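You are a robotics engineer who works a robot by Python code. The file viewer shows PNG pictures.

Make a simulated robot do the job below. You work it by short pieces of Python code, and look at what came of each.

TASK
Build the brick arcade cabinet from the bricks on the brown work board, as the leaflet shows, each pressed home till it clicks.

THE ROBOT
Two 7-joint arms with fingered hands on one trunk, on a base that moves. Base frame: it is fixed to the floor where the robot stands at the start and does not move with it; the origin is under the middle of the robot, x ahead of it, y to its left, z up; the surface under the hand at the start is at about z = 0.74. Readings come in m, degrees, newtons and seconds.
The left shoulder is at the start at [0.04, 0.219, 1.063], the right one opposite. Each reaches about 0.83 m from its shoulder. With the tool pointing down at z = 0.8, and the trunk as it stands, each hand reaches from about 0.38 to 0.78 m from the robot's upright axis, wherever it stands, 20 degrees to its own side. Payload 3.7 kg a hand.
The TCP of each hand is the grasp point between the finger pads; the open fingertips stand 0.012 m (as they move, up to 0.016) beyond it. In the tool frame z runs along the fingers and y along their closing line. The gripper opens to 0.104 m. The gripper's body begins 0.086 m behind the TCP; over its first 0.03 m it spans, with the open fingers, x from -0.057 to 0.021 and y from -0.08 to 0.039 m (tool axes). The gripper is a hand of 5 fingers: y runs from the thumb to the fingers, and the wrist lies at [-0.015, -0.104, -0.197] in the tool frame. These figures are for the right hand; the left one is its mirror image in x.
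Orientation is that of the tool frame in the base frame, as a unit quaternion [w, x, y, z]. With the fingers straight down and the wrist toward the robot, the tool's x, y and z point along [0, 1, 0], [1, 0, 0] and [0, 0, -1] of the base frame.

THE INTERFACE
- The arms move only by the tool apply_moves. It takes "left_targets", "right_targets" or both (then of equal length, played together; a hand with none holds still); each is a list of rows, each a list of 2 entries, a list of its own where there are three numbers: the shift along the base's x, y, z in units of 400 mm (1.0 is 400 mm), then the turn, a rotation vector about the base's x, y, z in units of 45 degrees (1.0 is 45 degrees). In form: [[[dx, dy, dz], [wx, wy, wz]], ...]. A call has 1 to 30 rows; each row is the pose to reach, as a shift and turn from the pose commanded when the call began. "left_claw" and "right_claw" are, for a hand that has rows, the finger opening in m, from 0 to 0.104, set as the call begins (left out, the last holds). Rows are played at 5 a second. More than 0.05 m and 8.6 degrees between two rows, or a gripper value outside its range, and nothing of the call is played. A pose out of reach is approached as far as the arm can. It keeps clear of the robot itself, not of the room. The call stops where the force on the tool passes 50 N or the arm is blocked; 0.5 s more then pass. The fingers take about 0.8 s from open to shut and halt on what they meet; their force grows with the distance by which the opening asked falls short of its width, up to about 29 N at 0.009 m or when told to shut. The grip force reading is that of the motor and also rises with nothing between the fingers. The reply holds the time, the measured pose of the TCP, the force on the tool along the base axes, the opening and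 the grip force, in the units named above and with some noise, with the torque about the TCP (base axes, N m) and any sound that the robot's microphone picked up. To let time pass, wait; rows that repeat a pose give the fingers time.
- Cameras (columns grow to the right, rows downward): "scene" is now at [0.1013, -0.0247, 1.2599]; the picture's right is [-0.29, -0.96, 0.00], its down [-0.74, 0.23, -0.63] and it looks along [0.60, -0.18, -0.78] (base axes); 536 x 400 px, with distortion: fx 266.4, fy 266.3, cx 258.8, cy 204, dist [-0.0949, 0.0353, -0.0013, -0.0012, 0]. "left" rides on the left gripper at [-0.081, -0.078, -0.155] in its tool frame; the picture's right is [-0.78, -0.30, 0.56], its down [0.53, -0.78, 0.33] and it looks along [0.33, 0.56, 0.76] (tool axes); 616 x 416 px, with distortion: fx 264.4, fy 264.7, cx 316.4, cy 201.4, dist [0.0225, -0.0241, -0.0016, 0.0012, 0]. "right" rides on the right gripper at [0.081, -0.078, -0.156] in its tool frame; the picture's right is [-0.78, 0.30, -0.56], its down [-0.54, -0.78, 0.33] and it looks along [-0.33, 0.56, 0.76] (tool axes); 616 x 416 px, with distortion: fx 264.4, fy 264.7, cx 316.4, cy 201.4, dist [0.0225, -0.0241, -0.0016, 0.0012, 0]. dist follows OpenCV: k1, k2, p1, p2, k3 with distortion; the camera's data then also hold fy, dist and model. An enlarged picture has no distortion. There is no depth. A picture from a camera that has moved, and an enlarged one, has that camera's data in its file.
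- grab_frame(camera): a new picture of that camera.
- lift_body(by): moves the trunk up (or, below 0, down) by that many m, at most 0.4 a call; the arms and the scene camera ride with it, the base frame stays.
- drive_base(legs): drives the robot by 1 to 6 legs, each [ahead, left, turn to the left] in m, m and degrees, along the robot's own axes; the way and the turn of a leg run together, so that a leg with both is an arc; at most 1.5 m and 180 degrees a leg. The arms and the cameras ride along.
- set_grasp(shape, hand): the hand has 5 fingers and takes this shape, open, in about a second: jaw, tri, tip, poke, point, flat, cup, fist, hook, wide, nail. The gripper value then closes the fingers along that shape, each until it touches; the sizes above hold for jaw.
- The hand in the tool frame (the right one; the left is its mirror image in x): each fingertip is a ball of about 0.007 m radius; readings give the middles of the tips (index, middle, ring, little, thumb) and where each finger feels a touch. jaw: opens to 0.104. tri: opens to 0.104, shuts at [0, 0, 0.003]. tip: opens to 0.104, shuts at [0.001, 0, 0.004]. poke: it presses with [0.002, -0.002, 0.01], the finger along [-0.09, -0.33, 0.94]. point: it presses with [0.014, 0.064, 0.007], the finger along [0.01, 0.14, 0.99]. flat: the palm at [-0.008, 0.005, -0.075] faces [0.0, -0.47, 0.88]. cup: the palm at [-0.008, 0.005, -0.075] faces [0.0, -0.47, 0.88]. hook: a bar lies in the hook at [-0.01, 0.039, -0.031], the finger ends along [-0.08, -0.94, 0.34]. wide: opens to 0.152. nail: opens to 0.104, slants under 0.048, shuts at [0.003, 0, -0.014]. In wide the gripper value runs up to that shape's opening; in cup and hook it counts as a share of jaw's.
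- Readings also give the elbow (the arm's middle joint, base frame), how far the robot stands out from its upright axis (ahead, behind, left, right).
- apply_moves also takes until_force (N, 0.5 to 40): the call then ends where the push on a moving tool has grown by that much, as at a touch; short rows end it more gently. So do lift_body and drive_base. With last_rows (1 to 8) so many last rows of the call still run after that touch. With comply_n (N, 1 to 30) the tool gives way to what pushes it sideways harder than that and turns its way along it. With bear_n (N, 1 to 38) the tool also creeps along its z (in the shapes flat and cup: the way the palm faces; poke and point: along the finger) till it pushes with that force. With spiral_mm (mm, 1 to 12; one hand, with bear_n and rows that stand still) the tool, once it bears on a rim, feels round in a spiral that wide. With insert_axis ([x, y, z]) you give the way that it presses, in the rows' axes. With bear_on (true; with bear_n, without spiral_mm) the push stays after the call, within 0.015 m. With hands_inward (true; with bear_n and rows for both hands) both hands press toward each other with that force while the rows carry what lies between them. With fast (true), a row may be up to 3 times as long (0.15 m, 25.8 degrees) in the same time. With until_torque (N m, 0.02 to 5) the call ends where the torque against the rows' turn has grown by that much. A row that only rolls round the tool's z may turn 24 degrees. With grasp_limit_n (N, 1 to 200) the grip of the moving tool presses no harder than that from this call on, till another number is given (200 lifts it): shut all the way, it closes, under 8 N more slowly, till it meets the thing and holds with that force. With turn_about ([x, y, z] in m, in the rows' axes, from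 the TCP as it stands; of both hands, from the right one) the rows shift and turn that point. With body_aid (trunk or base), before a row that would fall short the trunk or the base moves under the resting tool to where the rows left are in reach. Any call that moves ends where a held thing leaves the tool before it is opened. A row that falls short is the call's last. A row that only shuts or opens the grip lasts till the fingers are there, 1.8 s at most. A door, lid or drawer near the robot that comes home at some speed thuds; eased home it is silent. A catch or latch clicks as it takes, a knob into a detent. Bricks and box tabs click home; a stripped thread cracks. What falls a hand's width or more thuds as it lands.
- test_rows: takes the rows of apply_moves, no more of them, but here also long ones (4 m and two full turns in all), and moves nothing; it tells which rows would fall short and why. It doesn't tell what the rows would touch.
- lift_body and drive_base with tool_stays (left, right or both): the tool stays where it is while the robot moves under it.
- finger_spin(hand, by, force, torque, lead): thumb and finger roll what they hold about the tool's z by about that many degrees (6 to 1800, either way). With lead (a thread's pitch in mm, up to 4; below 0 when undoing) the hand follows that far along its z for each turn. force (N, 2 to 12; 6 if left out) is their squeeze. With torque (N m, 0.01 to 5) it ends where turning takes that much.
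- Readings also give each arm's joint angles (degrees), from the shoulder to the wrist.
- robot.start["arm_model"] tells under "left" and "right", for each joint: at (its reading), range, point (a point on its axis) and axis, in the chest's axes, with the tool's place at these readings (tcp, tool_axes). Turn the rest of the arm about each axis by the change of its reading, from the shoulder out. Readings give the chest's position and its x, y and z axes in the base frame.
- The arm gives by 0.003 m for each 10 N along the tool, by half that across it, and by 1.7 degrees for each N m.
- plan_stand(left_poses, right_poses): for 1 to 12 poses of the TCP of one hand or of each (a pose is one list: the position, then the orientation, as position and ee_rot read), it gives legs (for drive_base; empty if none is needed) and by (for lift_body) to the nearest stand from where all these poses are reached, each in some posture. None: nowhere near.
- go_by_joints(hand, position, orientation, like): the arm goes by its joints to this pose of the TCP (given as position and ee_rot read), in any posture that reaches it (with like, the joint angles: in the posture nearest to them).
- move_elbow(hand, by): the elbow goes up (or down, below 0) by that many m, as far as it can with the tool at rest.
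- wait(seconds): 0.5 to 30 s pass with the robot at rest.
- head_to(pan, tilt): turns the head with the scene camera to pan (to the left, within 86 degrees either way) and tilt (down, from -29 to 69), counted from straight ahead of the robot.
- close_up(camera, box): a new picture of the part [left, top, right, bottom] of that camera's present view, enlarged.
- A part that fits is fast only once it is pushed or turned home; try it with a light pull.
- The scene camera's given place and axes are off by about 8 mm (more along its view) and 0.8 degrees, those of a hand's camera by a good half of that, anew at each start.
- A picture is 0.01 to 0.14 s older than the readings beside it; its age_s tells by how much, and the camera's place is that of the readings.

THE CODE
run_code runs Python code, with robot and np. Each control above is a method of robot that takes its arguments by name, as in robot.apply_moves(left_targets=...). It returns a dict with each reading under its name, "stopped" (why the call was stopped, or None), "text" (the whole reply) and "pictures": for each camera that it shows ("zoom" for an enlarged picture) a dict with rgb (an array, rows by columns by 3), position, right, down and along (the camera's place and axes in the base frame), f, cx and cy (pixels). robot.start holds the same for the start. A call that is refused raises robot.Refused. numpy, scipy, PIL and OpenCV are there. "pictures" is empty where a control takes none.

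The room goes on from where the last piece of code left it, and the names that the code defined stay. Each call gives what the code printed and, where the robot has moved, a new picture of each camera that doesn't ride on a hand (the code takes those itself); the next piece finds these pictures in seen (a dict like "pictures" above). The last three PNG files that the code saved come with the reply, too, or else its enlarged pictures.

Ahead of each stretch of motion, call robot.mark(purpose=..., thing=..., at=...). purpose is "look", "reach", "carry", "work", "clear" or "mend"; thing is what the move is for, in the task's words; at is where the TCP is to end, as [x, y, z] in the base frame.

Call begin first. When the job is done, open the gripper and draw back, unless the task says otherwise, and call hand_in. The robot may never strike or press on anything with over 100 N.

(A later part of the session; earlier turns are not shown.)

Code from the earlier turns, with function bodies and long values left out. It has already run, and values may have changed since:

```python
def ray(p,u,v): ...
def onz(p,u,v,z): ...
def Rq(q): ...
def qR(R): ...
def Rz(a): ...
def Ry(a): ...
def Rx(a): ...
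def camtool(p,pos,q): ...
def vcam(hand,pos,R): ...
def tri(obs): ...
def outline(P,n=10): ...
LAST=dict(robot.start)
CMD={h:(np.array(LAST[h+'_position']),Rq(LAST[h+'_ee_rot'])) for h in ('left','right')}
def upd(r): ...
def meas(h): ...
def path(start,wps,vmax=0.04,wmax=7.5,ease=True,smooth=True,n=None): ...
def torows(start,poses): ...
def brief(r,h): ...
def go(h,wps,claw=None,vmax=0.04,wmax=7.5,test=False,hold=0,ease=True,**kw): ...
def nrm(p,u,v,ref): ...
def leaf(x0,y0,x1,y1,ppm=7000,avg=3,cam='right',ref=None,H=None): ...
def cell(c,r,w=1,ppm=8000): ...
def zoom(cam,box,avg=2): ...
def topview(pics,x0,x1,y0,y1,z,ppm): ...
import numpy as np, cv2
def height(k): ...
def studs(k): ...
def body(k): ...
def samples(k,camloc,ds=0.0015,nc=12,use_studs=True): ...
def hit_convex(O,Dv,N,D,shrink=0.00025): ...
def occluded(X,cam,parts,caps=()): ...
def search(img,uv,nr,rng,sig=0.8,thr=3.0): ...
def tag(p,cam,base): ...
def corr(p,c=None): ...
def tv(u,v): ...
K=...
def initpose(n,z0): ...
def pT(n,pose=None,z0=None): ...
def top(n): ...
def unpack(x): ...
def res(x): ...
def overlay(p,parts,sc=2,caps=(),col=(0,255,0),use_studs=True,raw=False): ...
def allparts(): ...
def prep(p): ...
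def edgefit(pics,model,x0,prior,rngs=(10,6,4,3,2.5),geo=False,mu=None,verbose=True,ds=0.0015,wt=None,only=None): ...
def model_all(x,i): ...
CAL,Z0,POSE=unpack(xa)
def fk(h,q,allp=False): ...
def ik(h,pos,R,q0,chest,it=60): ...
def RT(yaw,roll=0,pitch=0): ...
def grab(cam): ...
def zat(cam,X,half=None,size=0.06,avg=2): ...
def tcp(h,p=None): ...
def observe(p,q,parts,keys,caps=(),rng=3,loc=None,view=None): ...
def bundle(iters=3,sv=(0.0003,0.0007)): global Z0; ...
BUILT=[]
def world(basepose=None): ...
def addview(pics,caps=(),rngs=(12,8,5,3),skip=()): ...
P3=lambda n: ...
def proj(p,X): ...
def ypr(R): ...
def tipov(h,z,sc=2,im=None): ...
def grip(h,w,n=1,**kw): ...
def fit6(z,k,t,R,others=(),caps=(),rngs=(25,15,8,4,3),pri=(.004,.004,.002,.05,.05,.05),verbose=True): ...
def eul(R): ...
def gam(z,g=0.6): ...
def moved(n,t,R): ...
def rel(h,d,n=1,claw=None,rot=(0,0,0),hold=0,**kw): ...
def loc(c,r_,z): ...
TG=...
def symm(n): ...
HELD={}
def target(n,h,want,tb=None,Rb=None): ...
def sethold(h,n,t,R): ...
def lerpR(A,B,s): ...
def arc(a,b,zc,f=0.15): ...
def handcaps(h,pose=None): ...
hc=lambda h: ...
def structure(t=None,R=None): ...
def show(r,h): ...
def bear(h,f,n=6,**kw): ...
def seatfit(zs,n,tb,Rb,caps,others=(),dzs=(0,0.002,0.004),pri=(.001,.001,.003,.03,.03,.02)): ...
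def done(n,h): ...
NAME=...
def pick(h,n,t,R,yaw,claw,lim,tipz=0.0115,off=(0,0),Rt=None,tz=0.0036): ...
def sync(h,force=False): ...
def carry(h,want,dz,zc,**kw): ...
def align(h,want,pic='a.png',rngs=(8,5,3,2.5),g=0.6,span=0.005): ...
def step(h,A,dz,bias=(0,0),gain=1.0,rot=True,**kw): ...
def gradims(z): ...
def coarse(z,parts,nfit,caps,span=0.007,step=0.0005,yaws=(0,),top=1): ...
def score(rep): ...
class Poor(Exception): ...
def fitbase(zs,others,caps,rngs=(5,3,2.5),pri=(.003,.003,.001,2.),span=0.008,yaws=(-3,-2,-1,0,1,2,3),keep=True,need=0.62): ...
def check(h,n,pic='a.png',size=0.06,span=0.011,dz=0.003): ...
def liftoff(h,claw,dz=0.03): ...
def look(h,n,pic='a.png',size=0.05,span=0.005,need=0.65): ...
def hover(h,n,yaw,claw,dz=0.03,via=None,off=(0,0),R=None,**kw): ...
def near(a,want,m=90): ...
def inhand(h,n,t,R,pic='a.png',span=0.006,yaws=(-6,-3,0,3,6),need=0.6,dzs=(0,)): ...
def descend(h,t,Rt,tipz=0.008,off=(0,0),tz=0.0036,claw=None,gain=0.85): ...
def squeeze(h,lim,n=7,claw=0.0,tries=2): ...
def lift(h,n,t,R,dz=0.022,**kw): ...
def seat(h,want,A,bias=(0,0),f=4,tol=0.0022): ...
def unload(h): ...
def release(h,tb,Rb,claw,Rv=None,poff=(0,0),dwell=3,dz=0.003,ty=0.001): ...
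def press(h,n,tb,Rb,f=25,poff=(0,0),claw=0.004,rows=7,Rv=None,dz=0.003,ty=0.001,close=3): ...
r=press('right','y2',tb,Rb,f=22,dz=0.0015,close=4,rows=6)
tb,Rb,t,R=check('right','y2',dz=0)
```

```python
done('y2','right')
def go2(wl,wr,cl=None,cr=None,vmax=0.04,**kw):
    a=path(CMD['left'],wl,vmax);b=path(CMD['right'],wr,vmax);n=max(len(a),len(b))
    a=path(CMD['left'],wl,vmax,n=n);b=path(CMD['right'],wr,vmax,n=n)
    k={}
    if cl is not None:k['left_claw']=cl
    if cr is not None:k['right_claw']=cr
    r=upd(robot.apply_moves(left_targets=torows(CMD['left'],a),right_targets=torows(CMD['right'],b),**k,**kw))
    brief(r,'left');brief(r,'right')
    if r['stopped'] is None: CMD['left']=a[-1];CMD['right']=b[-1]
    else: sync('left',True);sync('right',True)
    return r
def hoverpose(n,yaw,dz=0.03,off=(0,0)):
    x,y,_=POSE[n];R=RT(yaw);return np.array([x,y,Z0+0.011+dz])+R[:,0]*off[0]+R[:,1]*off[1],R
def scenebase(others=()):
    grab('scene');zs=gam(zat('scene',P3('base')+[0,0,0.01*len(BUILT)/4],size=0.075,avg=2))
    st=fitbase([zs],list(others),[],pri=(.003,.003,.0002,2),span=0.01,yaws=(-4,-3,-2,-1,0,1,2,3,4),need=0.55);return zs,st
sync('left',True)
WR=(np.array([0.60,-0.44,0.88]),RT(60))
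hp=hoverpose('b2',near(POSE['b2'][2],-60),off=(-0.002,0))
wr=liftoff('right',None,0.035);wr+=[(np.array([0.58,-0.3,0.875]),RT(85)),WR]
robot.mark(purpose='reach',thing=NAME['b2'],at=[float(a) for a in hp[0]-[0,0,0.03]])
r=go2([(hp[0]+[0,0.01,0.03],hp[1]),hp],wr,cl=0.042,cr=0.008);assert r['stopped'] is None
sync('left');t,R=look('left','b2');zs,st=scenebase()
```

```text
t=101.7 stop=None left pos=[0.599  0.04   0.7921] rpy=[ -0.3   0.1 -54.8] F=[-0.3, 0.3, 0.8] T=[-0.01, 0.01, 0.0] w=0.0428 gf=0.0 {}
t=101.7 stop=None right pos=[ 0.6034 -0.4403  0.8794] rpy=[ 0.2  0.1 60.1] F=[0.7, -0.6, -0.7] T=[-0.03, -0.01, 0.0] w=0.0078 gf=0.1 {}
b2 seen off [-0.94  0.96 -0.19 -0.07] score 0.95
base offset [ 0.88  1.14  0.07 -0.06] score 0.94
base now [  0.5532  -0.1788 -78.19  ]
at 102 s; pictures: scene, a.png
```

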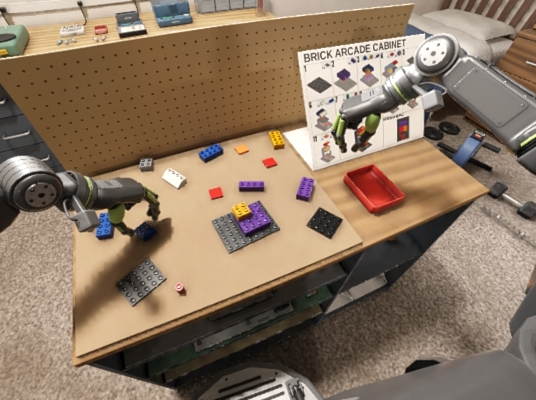

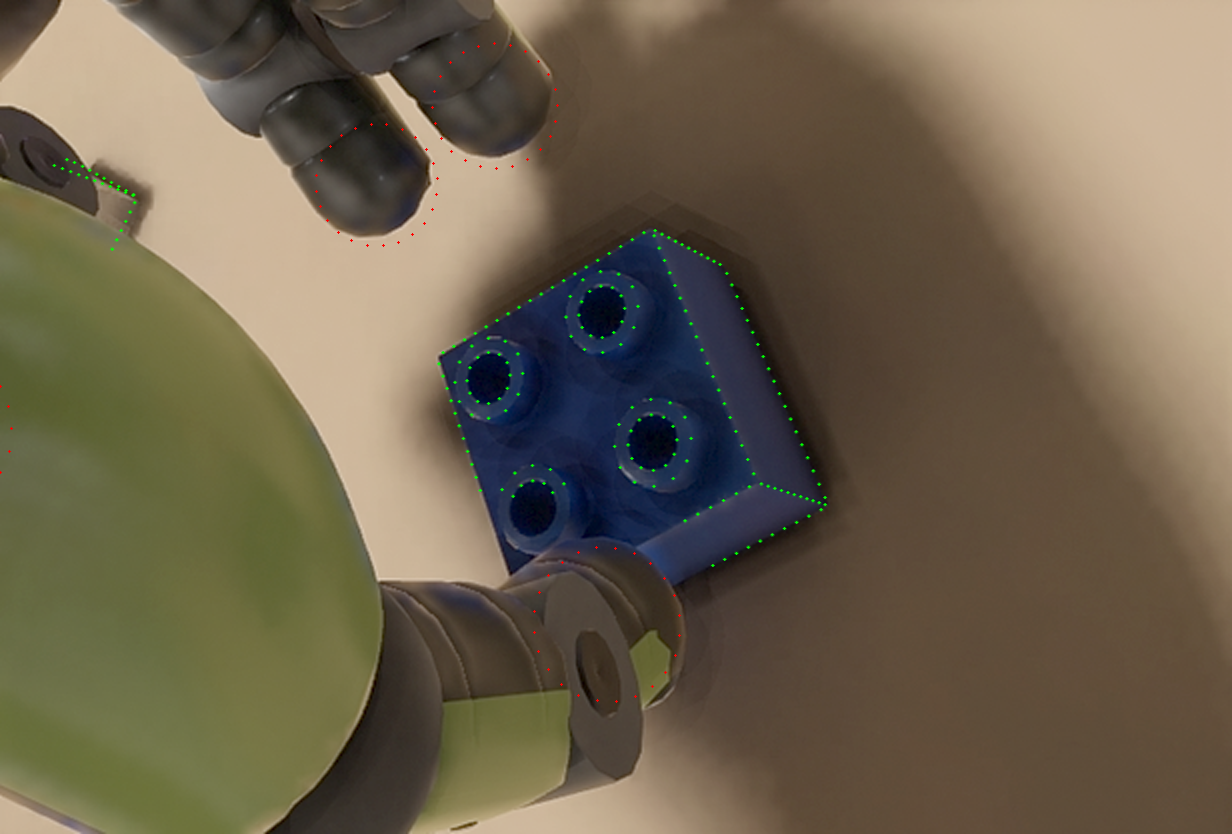

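```python
descend('left',t,RT(near(eul(R)[2],-60)),off=(-0.002,0),tipz=0.0075)
r=squeeze('left',10)
t,R=lift('left','b2',t,R)
carry('left',-78,0.028,0.835)
A=align('left',-78)
```

```text
t=102.8 stop=None left pos=[0.5973 0.0406 0.7628] rpy=[ -0.2   0.2 -54.8] F=[-0.2, -0.6, -0.1] T=[-0.01, 0.0, 0.02] w=0.0428 gf=0.1 {}
err [ 0.5 -0.4  1. ]
t=105.0 stop=None left pos=[0.5973 0.0405 0.7631] rpy=[ -0.2   0.2 -54.8] F=[-0.5, 0.0, 0.7] T=[-0.01, -0.02, 0.01] w=0.0285 gf=10.3 {'left_touch': [[-0.0083, 0.0154, 0.0034], [0.01, 0.0134, 0.0041], None, None, [0.0001, -0.0162, 0.0034]]}
['left_mean force: [-0.06, 0.1, 0.12]', 'left_fingertips: [[-0.0079, 0.0207, 0.0031], [0.0089, 0.0184, 0.0041], [0.0247, -0.0068, -0.0645], [0.036, -0.0076, -0.0694], [-0.0009, -0.022, 0.003]]', 'left_touch: [[-0.0083, 0.0154, 0.0034], [0.01, 0.0134, 0.0041], -, -, [0.0001, -0.0162, 0.0034]]']
t=106.8 stop=None left pos=[0.5975 0.04   0.783 ] rpy=[ -0.2   0.2 -54.8] F=[-0.4, -1.1, -0.8] T=[0.04, 0.0, -0.02] w=0.0275 gf=10.3 {'left_touch': [[-0.0088, 0.0147, 0.0045], [0.0088, 0.0146, 0.004], None, None, [-0.0002, -0.0181, 0.0033]]}
['left_fingertips: [[-0.0094, 0.0195, 0.0042], [0.0089, 0.0184, 0.0041], [0.0245, -0.0058, -0.0649], [0.0365, -0.0053, -0.0709], [-0.0009, -0.022, 0.003]]', 'left_touch: [[-0.0088, 0.0147, 0.0045], [0.0088, 0.0146, 0.004], -, -, [-0.0002, -0.0181, 0.0033]]']
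score 0.94
in hand b2 [ 2.6 -0.8 11.7] [ 0.51 -0.28  1.37]
t=109.2 stop=None left pos=[ 0.5351 -0.1838  0.8153] rpy=[ -0.3   0.3 -79.4] F=[0.8, 0.4, 0.2] T=[-0.01, 0.0, 0.0] w=0.0275 gf=9.9 {'left_touch': [[-0.0088, 0.015, 0.0049], [0.0095, 0.0137, 0.0047], None, None, [-0.0001, -0.017, 0.0031]]}
err [-0.9 -0.1 -1.2] [[-0.0094, 0.0195, 0.0042], [0.0089, 0.0184, 0.0041]] [-0.0009, -0.022, 0.003]
fit: [(0, 145, 0.25, 0.97)]
in hand b2 [ 2.4 -1.2 11. ] [0.78 0.04 1.09]
base offset [-0.42  0.44 -0.51 -0.02] score 0.89
base now [  0.5528  -0.1783 -78.21  ]
part off seat (plate axes, mm) [-0.03 -0.75 27.98] turn [ 0.62 -0.24 -0.08] sd [0.52 0.41 0.89] [0.86 0.62 0.48]
at 109 s; pictures: scene, a.png
```

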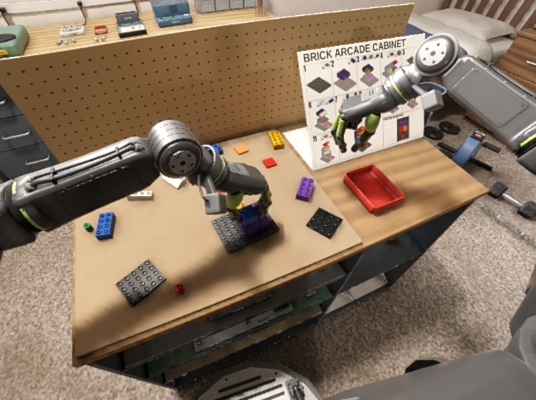

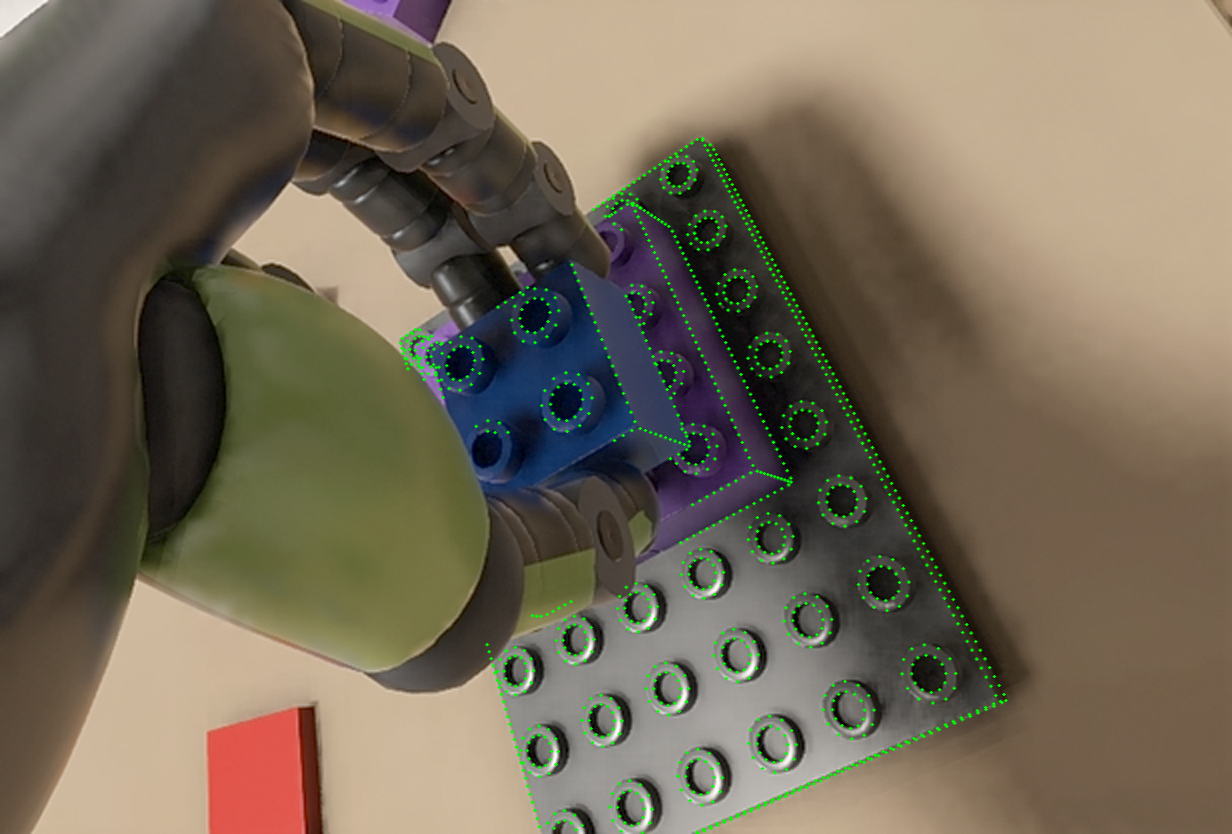

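```python
A,ok=seat('left',-78,A,bias=(0,-0.001))
```

```text
t=110.7 stop=None left pos=[ 0.5362 -0.1837  0.7935] rpy=[ -0.8  -0.3 -79.4] F=[0.6, 0.3, -0.1] T=[0.0, -0.01, -0.01] w=0.0271 gf=10.1 {'left_touch': [[-0.0092, 0.0157, 0.0047], [0.0079, 0.0151, 0.0048], None, None, [0.0005, -0.0169, 0.0026]]}
fit: [(0, 147, 0.22, 0.93)]
in hand b2 [ 2.  -1.2 10.9] [-0.6   0.05 -0.09]
base offset [ 0.41 -0.57 -0.06 -0.04] score 0.87
base now [  0.5532  -0.1789 -78.25  ]
part off seat (plate axes, mm) [ 0.01 -0.53  6.69] turn [-0.57  1.4  -1.27] sd [0.52 0.44 0.89] [0.89 0.61 0.47]
t=112.3 stop=stopped in row 5 (left hand): the force on the tool changed by as much as was asked; the commanded pose now lies on the row's line, as far along as the tool got left pos=[ 0.5367 -0.1851  0.7914] rpy=[  0.7   0.  -78.3] F=[-0.1, -0.4, 1.3] T=[0.03, -0.04, -0.04] w=0.0262 gf=10.7 {'left_touch': [[-0.0087, 0.0148, 0.0028], [0.008, 0.0148, 0.0042], None, None, [-0.0003, -0.0172, 0.003]]}
fit: [(0, 150, 0.25, 0.95)]
in hand b2 [ 1.8 -1.2 10.9] [-0.53 -0.24  0.77]
base offset [ 0.72 -1.7  -0.02  0.6 ] score 0.88
base now [  0.5539  -0.1806 -77.65  ]
part off seat (plate axes, mm) [-0.03 -0.17  3.51] turn [-0.04 -0.17  0.31] sd [0.55 0.41 0.88] [0.84 0.6  0.48]
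at 112 s; pictures: scene, a.png
```

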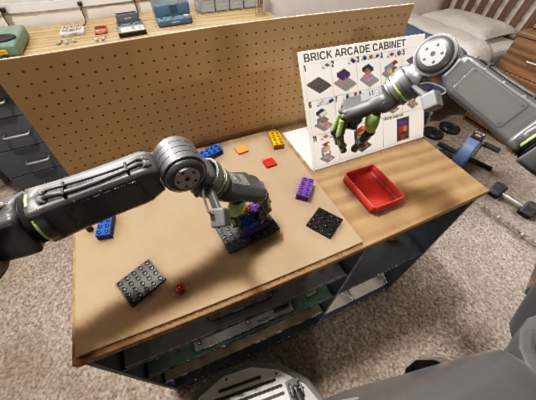

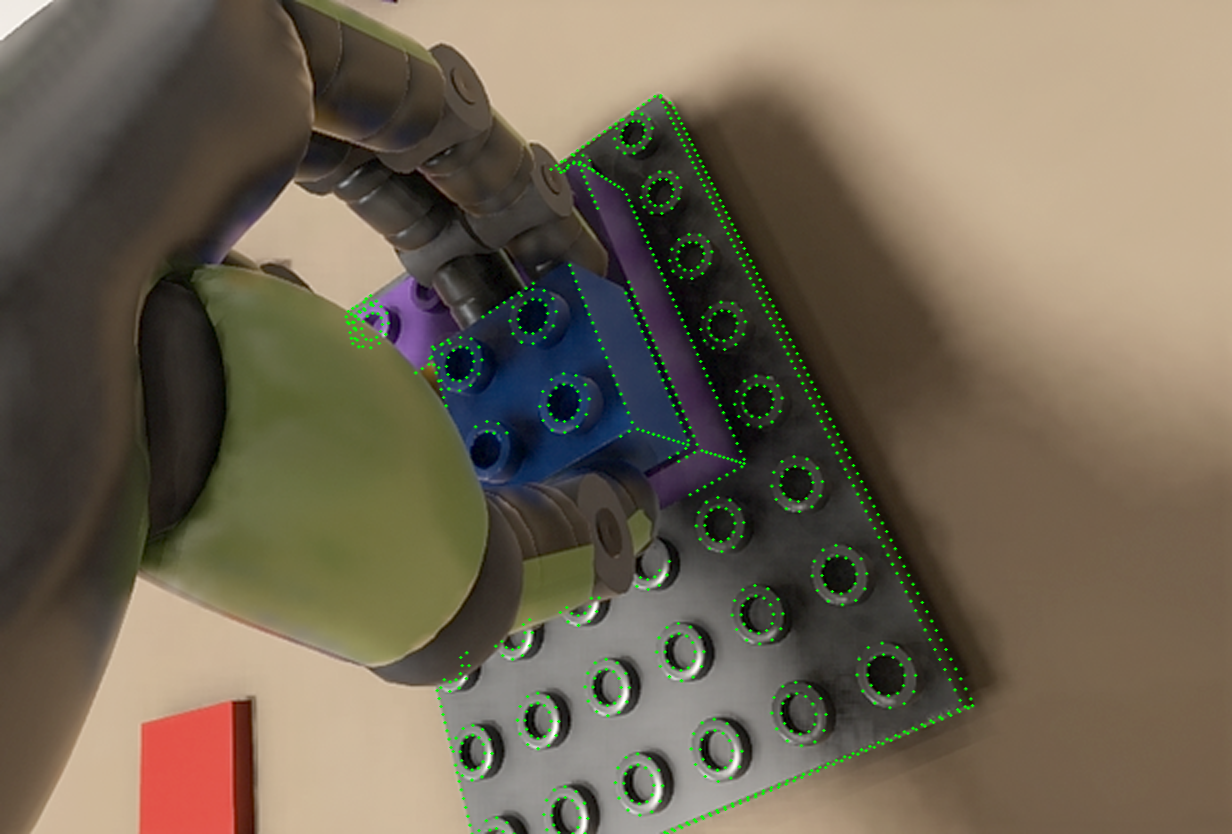

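```python
def finish(h,A,claw,f=22,pclaw=0.004,close=4,poff=(0,0),rows=6,ty=0.001):
    n=HELD[h][0];unload(h)
    release(h,A['tb'],A['Rb'],claw,poff=poff,ty=ty)
    tb,Rb,t,R=check(h,n,dz=0.003,pic='b.png');e=Rb.T@(t-(tb+Rb@TG[n][0]));tilt=np.degrees(np.arccos(R[2,2]))
    if np.hypot(e[0],e[1])>0.001 or tilt>4 or e[2]>0.0048: print('NOT on its studs',e,tilt);return False
    r=press(h,n,tb,Rb,f=f,dz=max(e[2],0.001),close=close,rows=rows,claw=pclaw,poff=poff,ty=ty)
    tb,Rb,t,R=check(h,n,dz=0);e=Rb.T@(t-(tb+Rb@TG[n][0]))
    ok=r.get('heard')=='click' and abs(e[2])<0.0008
    if ok: done(n,h)
    print('DONE' if ok else 'NOT DONE');return ok
finish('left',A,0.04)
```

```text
t=114.6 stop=None left pos=[ 0.5383 -0.1824  0.8165] rpy=[ -0.   -0.2 -77.6] F=[0.3, 1.0, 0.4] T=[0.04, 0.02, -0.01] w=0.0407 gf=0.0 {}
base offset [-0.52 -0.08 -0.17  0.08] score 0.91
base now [  0.5534  -0.1807 -77.57  ]
base offset [ 0.02  0.01 -0.22  0.  ] score 0.89
base now [  0.5534  -0.1807 -77.57  ]
b2 off seat mm [0.1  0.02 3.04] turn [ 0.12 -0.14 -0.05] score 0.97 sd z 0.82
t=116.1 stop=None left pos=[ 0.5372 -0.1835  0.8158] rpy=[ -0.1  -0.1 -77.7] F=[0.8, -0.6, -0.8] T=[0.03, -0.01, -0.01] w=0.0063 gf=0.1 {}
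t=117.8 stop=None left pos=[ 0.5374 -0.1866  0.8091] rpy=[ -0.   -1.4 -77.6] F=[-2.1, -1.3, 20.5] T=[-0.19, 0.07, -0.01] w=0.0076 gf=9.9 {'left_touch': [[-0.0076, 0.0087, 0.0111], [0.0127, 0.007, 0.0111], None, None, [-0.0009, -0.0115, 0.0088]]}
['left_mean force: [-0.34, -1.23, 14.34]', 'left_fingertips: [[-0.0089, 0.0082, 0.0031], [0.0087, 0.0088, 0.0031], [0.0252, -0.0071, -0.0553], [0.0363, -0.0079, -0.0623], [0.0006, -0.0111, 0.0025]]', 'left_touch: [[-0.0076, 0.0087, 0.0111], [0.0127, 0.007, 0.0111], -, -, [-0.0009, -0.0115, 0.0088]]']
HEARD: None
base offset [-0.81  1.79 -0.66  0.03] score 0.83
base now [  0.5526  -0.1789 -77.54  ]
base offset [ 0.01 -0.   -0.67 -0.  ] score 0.87
base now [  0.5526  -0.1789 -77.54  ]
b2 off seat mm [ 0.41 -0.03  1.78] turn [-0.03  0.8  -0.19] score 0.59 sd z 1.55
NOT DONE
at 118 s; pictures: scene, b.png, a.png
```

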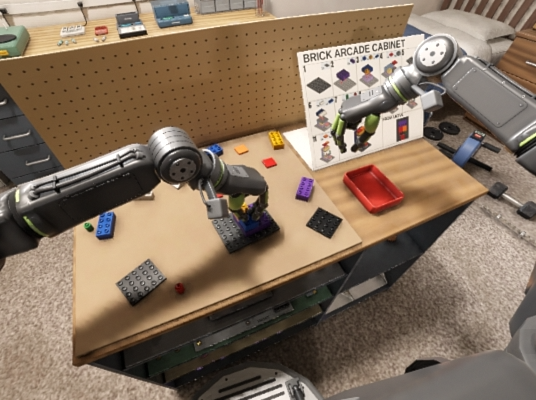

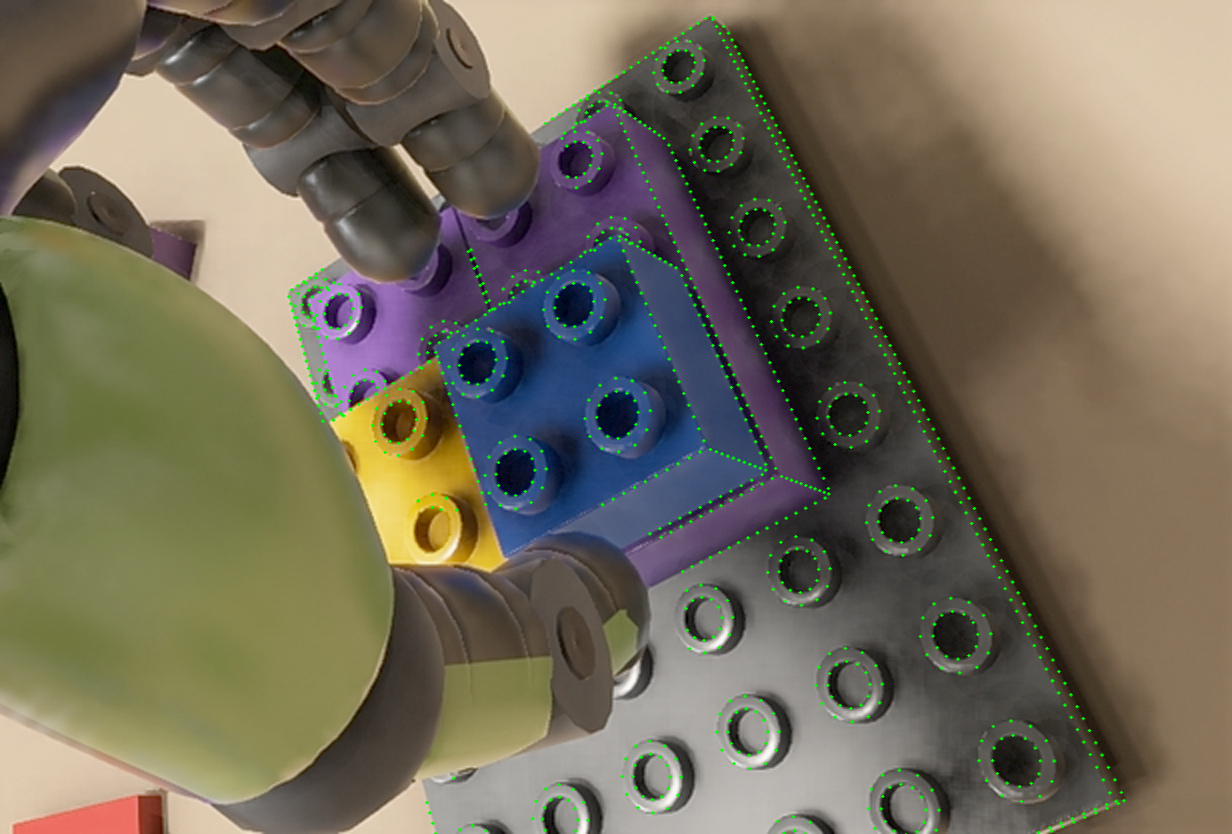

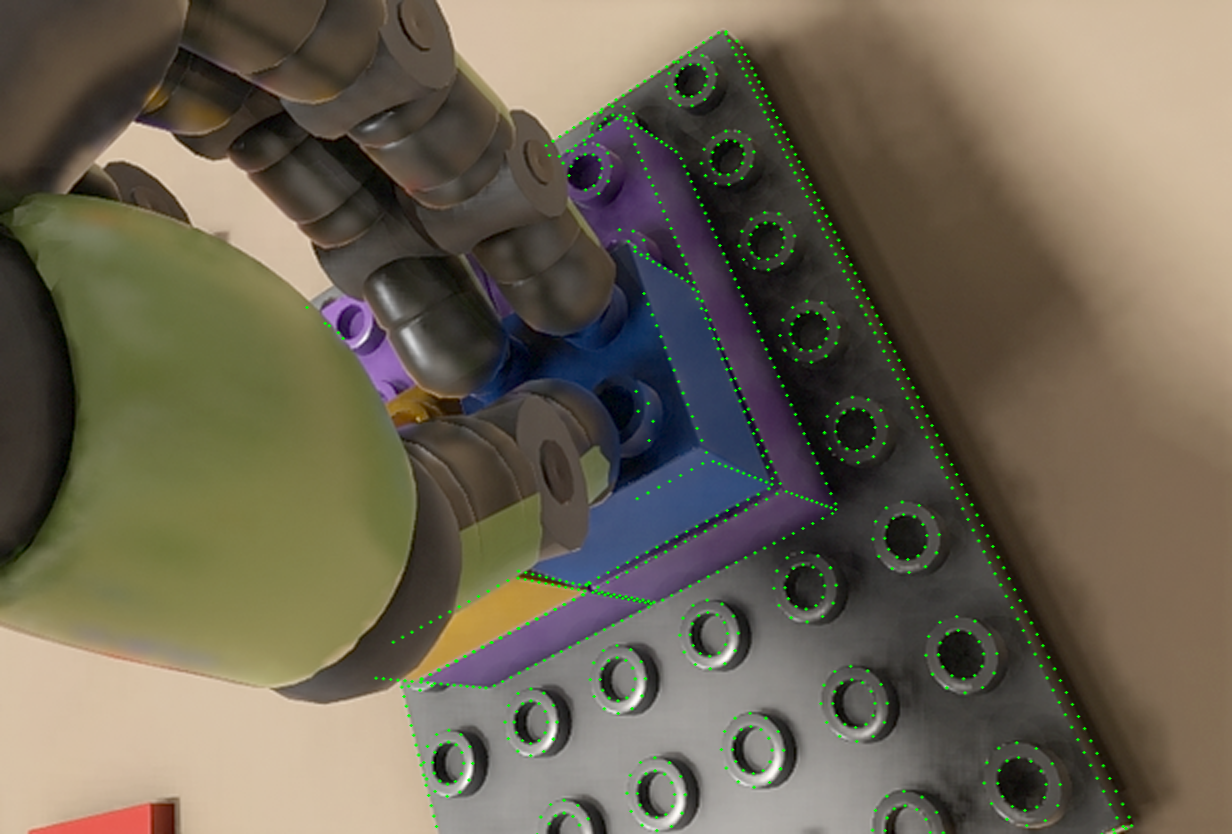

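```python
def more(h,n,f,rows=5):
    r=bear(h,f,rows);sync(h);CMD[h]=(np.r_[CMD[h][0][:2],tcp(h)[0][2]-0.0005*r[h+'_force'][2]],CMD[h][1]);print('HEARD:',r.get('heard'))
    tb,Rb,t,R=check(h,n,dz=0);e=Rb.T@(t-(tb+Rb@TG[n][0]))
    ok=r.get('heard')=='click' and abs(e[2])<0.0012
    if ok: done(n,h)
    print('DONE' if ok else 'NOT DONE');return ok
more('left','b2',30)
```

```text
t=119.3 stop=None left pos=[ 0.5352 -0.1867  0.8085] rpy=[  0.1  -1.6 -77.7] F=[-2.3, -0.3, 29.2] T=[-0.12, 0.09, 0.03] w=0.0057 gf=5.8 {'left_touch': [[-0.0059, 0.0053, 0.0098], [0.0133, 0.0025, 0.01], None, None, [0.0015, -0.0144, 0.0106]], 'heard': 'click'}
['left_mean force: [-1.29, 0.04, 27.22]', 'left_fingertips: [[-0.0074, 0.0048, 0.0023], [0.0092, 0.0048, 0.0023], [0.0254, -0.0054, -0.0641], [0.0367, -0.0053, -0.0693], [0.0008, -0.0121, 0.0026]]', 'left_touch: [[-0.0059, 0.0053, 0.0098], [0.0133, 0.0025, 0.01], -, -, [0.0015, -0.0144, 0.0106]]', 'heard: click']
HEARD: click
base offset [-0.41 -1.01 -0.69 -0.  ] score 0.91
base now [  0.5522  -0.1799 -77.54  ]
base offset [ 0.   -0.01 -0.71 -0.  ] score 0.91
base now [  0.5522  -0.1799 -77.54  ]
b2 off seat mm [-0.32 -0.11  0.43] turn [ 0.06  0.23 -0.17] score 0.86 sd z 1.35
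DONE
at 119 s; pictures: scene, a.png
```

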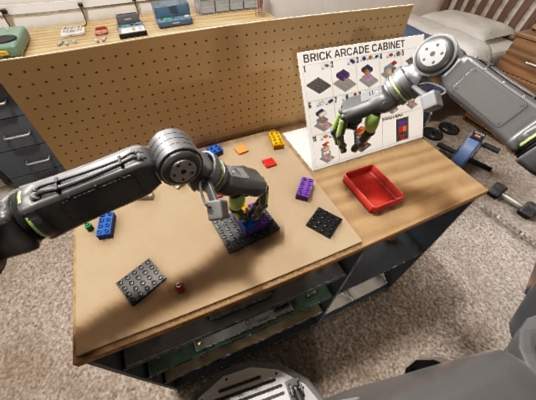

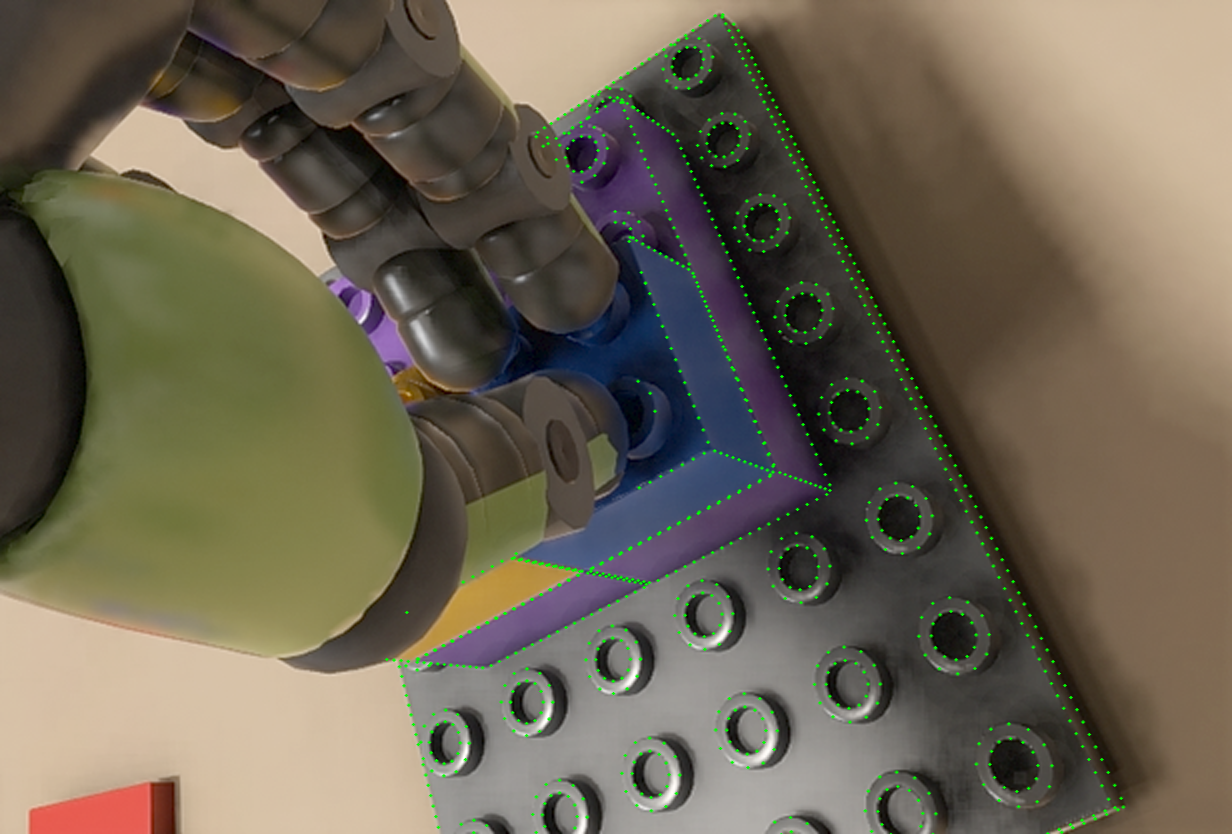

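```python
def clear(h,dz=0.025,dw=0.004):
    w=liftoff(h,None,dz);r=go(h,w,claw=LAST[h+'_grip_width']+dw,vmax=0.014,ease=False)
    if r['stopped']: sync(h,True)
clear('left')
hover('left','bA',near(POSE['bA'][2],0,180),0.073,off=(-0.002,0))
t,R=look('left','bA',size=0.06)
descend('left',t,RT(near(eul(R)[2],0,180)),off=(-0.002,0),tipz=0.0075)
r=squeeze('left',10)
t,R=lift('left','bA',t,R)
```

```text
t=120.3 stop=None left pos=[ 0.5382 -0.1838  0.829 ] rpy=[ -0.1  -0.2 -77.6] F=[0.8, -0.6, -0.2] T=[0.02, -0.01, 0.01] w=0.0106 gf=0.1 {}
t=123.5 stop=None left pos=[0.6411 0.1287 0.7893] rpy=[-0.2  0.2 -5.1] F=[0.7, -0.8, -0.2] T=[-0.03, 0.01, 0.03] w=0.0736 gf=0.1 {}
err [-0.9  1.1 -3.3] [[-0.0087, 0.0429, 0.0043], [0.0095, 0.044, 0.0041], [0.025, -0.0077, -0.0551], [0.0352, -0.0079, -0.062], [0.0006, -0.0455, 0.0024]]
bA seen off [-0.04 -0.21 -0.08 -0.19] score 0.96
t=124.6 stop=None left pos=[0.6405 0.1277 0.7634] rpy=[-0.2  0.2 -5.1] F=[0.3, -0.1, -0.9] T=[0.01, 0.0, 0.02] w=0.0736 gf=0.1 {}
err [-0.8 -0.1  0.3]
t=126.8 stop=None left pos=[0.6418 0.1276 0.7645] rpy=[-0.2  0.2 -5.3] F=[-0.6, 0.0, 0.0] T=[-0.02, 0.03, -0.02] w=0.0584 gf=10.2 {'left_touch': [[-0.0071, 0.0311, 0.0044], [0.009, 0.0307, 0.004], None, None, [0.0002, -0.0326, 0.0034]]}
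['left_mean force: [0.16, 0.02, -0.01]', 'left_fingertips: [[-0.0078, 0.0361, 0.0038], [0.0088, 0.0366, 0.0043], [0.0247, -0.0059, -0.0639], [0.0369, -0.0073, -0.0689], [0.0006, -0.0381, 0.0027]]', 'left_touch: [[-0.0071, 0.0311, 0.0044], [0.009, 0.0307, 0.004], -, -, [0.0002, -0.0326, 0.0034]]']
t=128.0 stop=None left pos=[0.6412 0.1273 0.784 ] rpy=[-0.2  0.2 -5.1] F=[0.2, 0.1, -0.5] T=[0.02, 0.01, -0.01] w=0.0584 gf=9.8 {'left_touch': [[-0.0079, 0.0311, 0.004], [0.0091, 0.0308, 0.0042], None, None, [0.0003, -0.0325, 0.0028]]}
['left_fingertips: [[-0.0078, 0.0361, 0.0038], [0.0088, 0.0366, 0.0043], [0.0252, -0.0042, -0.0661], [0.0362, -0.005, -0.0704], [0.0006, -0.0381, 0.0027]]', 'left_touch: [[-0.0079, 0.0311, 0.004], [0.0091, 0.0308, 0.0042], -, -, [0.0003, -0.0325, 0.0028]]']
score 0.98
in hand bA [ 2.  -0.5 12. ] [ 0.94 -0.44  0.68]
at 128 s; pictures: scene, a.png
```

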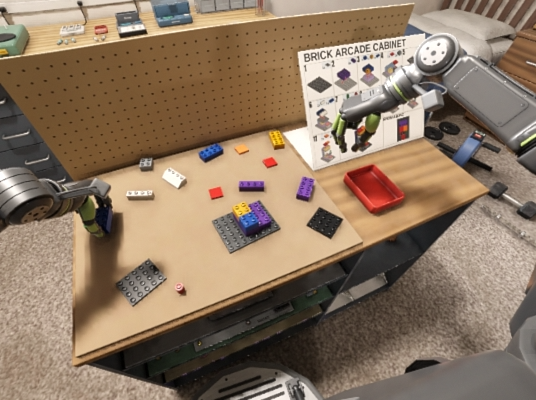

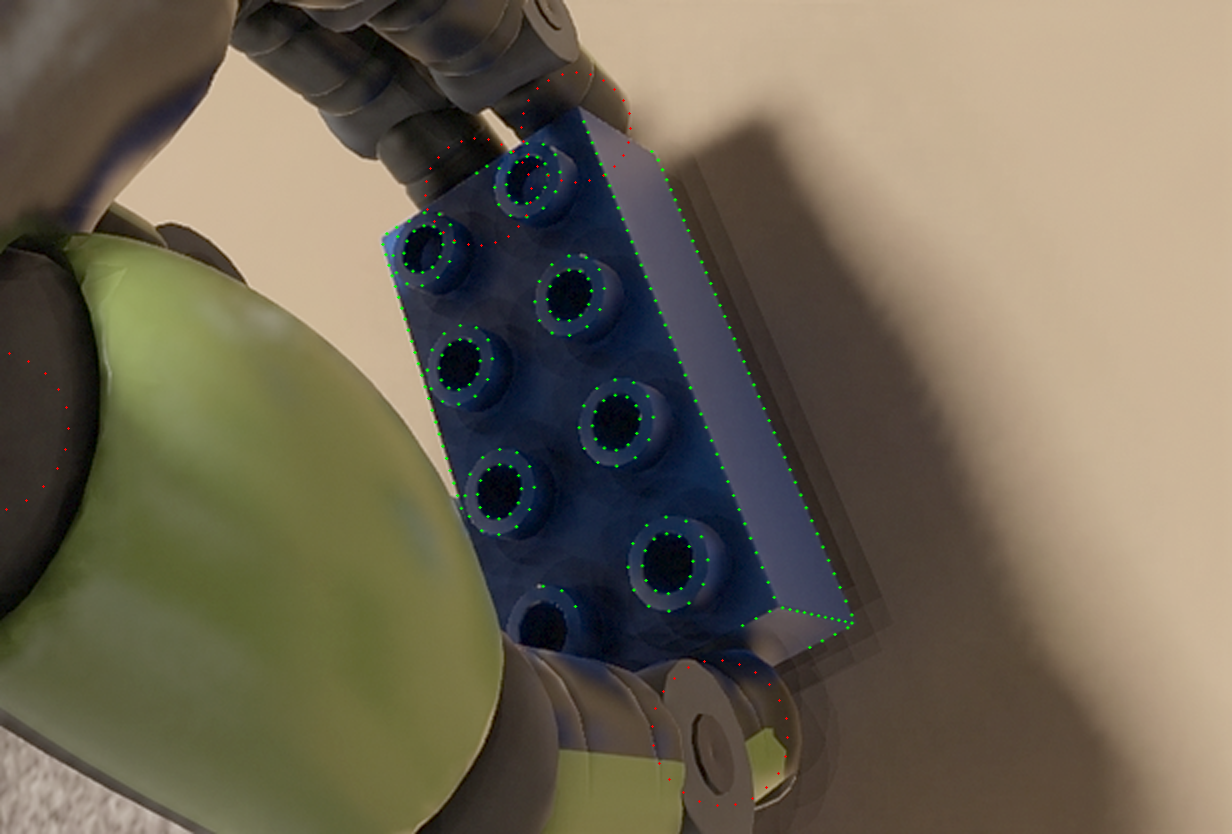

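```python
zs,st=scenebase()
carry('left',12,0.028,0.84)
A=align('left',12)
A,ok=seat('left',12,A,bias=(0.001,0))
```

```text
base offset [ 1.22 -0.11  0.06  0.06] score 0.93
base now [  0.5534  -0.18   -77.48  ]
t=131.4 stop=None left pos=[ 0.5603 -0.2106  0.8169] rpy=[-0.8  0.5 11.7] F=[0.1, 0.0, 0.7] T=[0.02, 0.01, -0.01] w=0.0567 gf=10.0 {'left_touch': [[-0.0092, 0.0316, 0.004], [0.0086, 0.0318, 0.0038], None, None, [0.0007, -0.0323, 0.0035]]}
err [0.3 1.6 1. ] [[-0.0097, 0.0353, 0.0042], [0.0088, 0.0366, 0.0043]] [0.0006, -0.0386, 0.0035]
fit: [(0, 297, 0.2, 0.94)]
in hand bA [ 1.8 -0.6 11.6] [-0.41 -0.22  0.04]
base offset [ 0.48  0.99 -0.36 -0.11] score 0.86
base now [  0.5539  -0.179  -77.59  ]
part off seat (plate axes, mm) [-0.45 -0.12 29.81] turn [-1.37 -0.01 -0.7 ] sd [0.27 0.35 0.58] [0.42 0.56 0.28]
t=132.9 stop=None left pos=[ 0.562  -0.2118  0.7948] rpy=[ 0.3 -0.2 12.5] F=[-0.1, 0.0, -0.4] T=[0.0, -0.01, -0.02] w=0.0573 gf=10.3 {'left_touch': [[-0.0096, 0.0308, 0.0041], [0.0078, 0.0311, 0.0043], None, None, [0.0003, -0.0328, 0.0033]]}
fit: [(0, 295, 0.16, 0.97)]
in hand bA [ 1.5 -0.8 11.3] [ 1.24 -0.42  1.11]
base offset [ 0.17 -0.94 -0.99  0.  ] score 0.88
base now [  0.5541  -0.1799 -77.59  ]
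part off seat (plate axes, mm) [0.49 0.14 6.87] turn [ 1.61 -0.14  1.21] sd [0.27 0.36 0.57] [0.41 0.55 0.27]
t=134.4 stop=stopped in row 5 (left hand): the force on the tool changed by as much as was asked; the commanded pose now lies on the row's line, as far along as the tool got left pos=[ 0.561  -0.2131  0.7924] rpy=[-1.4  0.5 11.3] F=[-0.2, -0.3, 1.7] T=[0.02, 0.02, 0.01] w=0.0578 gf=10.3 {'left_touch': [[-0.0077, 0.0315, 0.0035], [0.0087, 0.0312, 0.0043], None, None, [0.0, -0.0327, 0.0028]]}
fit: [(0, 298, 0.17, 0.97)]
in hand bA [ 2.1 -0.8 11.1] [ 1.89 -0.42  0.68]
base offset [ 0.2  -0.28 -0.56 -0.33] score 0.87
base now [  0.5543  -0.1802 -77.92  ]
part off seat (plate axes, mm) [ 0.22 -0.3   3.94] turn [ 0.42  0.14 -0.05] sd [0.27 0.33 0.57] [0.42 0.57 0.26]
at 134 s; pictures: scene, a.png
```

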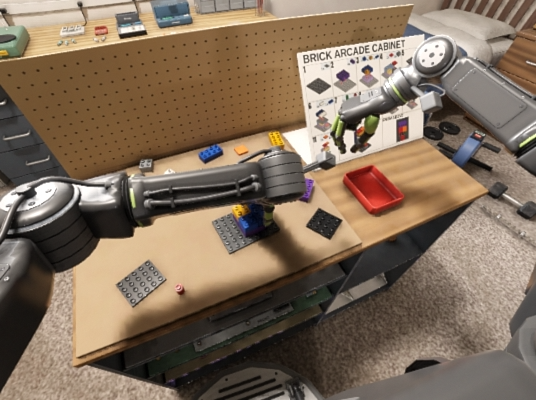

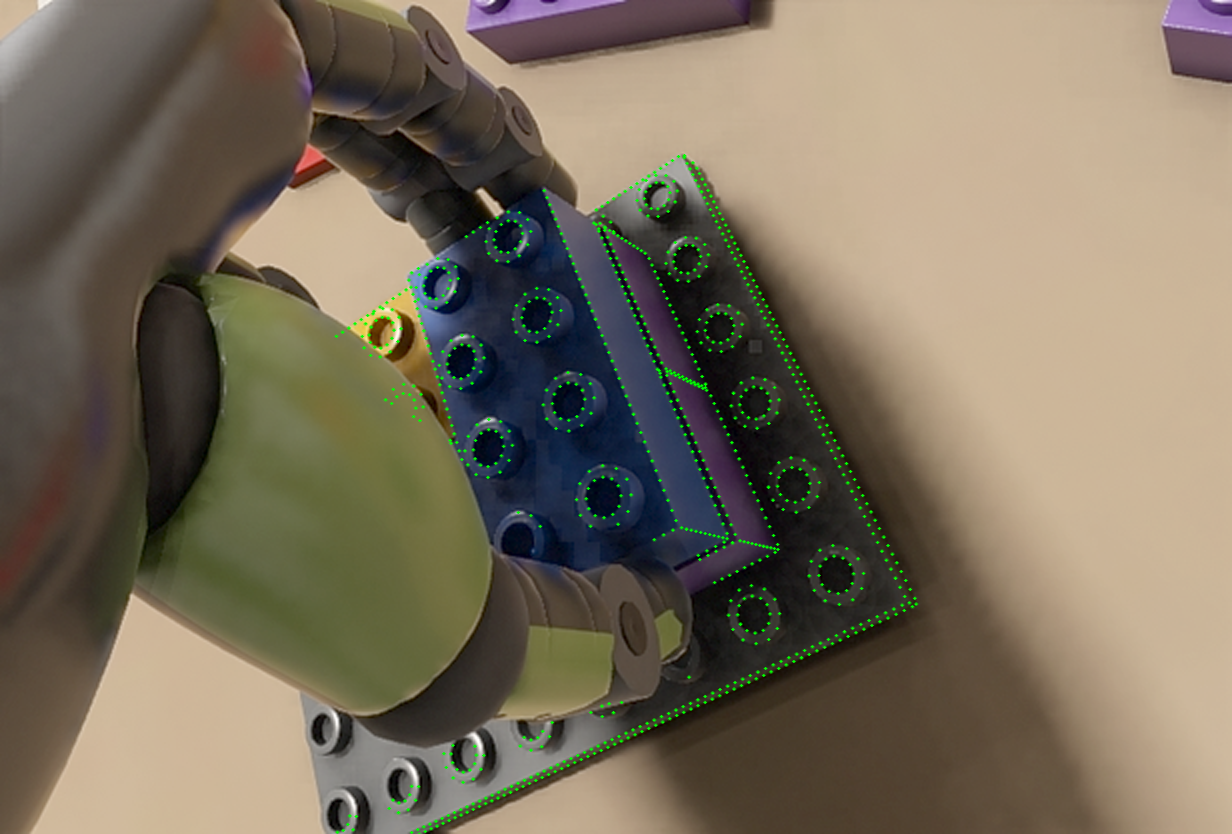

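```python
finish('left',A,0.073,f=30,pclaw=0.03,close=4,rows=7,ty=0.002)
```

```text
t=136.9 stop=None left pos=[ 0.559  -0.2106  0.8158] rpy=[ 0.4  0.  11.9] F=[0.2, -0.4, -0.8] T=[-0.02, 0.02, 0.03] w=0.0739 gf=0.0 {}
base offset [-1.56  0.55  0.41 -0.59] score 0.88
base now [  0.5527  -0.1797 -78.51  ]
base offset [ 0.02  0.08  0.24 -0.01] score 0.86
base now [  0.5527  -0.1796 -78.52  ]
bA off seat mm [ 0.04 -0.1   3.46] turn [-0.03  0.6   0.01] score 0.95 sd z 0.55
t=138.4 stop=None left pos=[ 0.5585 -0.2132  0.8155] rpy=[ 0.5 -0.1 11.9] F=[-0.2, -0.9, -0.1] T=[0.02, 0.02, 0.01] w=0.0308 gf=0.3 {}
t=140.3 stop=None left pos=[ 0.5585 -0.2142  0.8081] rpy=[-0.3 -1.6 12.2] F=[-1.2, 0.8, 28.4] T=[-0.05, -0.34, 0.08] w=0.0311 gf=4.8 {'left_touch': [[-0.0051, 0.023, 0.0117], None, None, None, [0.0011, -0.0246, 0.0095]]}
['left_mean force: [0.16, 0.01, 20.73]', 'left_fingertips: [[-0.0092, 0.0216, 0.0024], [0.0081, 0.0176, 0.0031], [0.0251, -0.0064, -0.0585], [0.0357, -0.0079, -0.0646], [-0.0006, -0.0233, 0.0037]]', 'left_touch: [[-0.0051, 0.023, 0.0117], -, -, -, [0.0011, -0.0246, 0.0095]]']
HEARD: None
base offset [ 0.09  0.01 -0.26  0.04] score 0.79
base now [  0.5528  -0.1796 -78.48  ]
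base offset [ 0.    0.04 -0.28 -0.01] score 0.87
base now [  0.5528  -0.1795 -78.49  ]
bA off seat mm [0.05 0.06 1.82] turn [-1.82  2.61 -0.13] score 0.91 sd z 0.76
NOT DONE
at 140 s; pictures: scene, b.png, a.png
```

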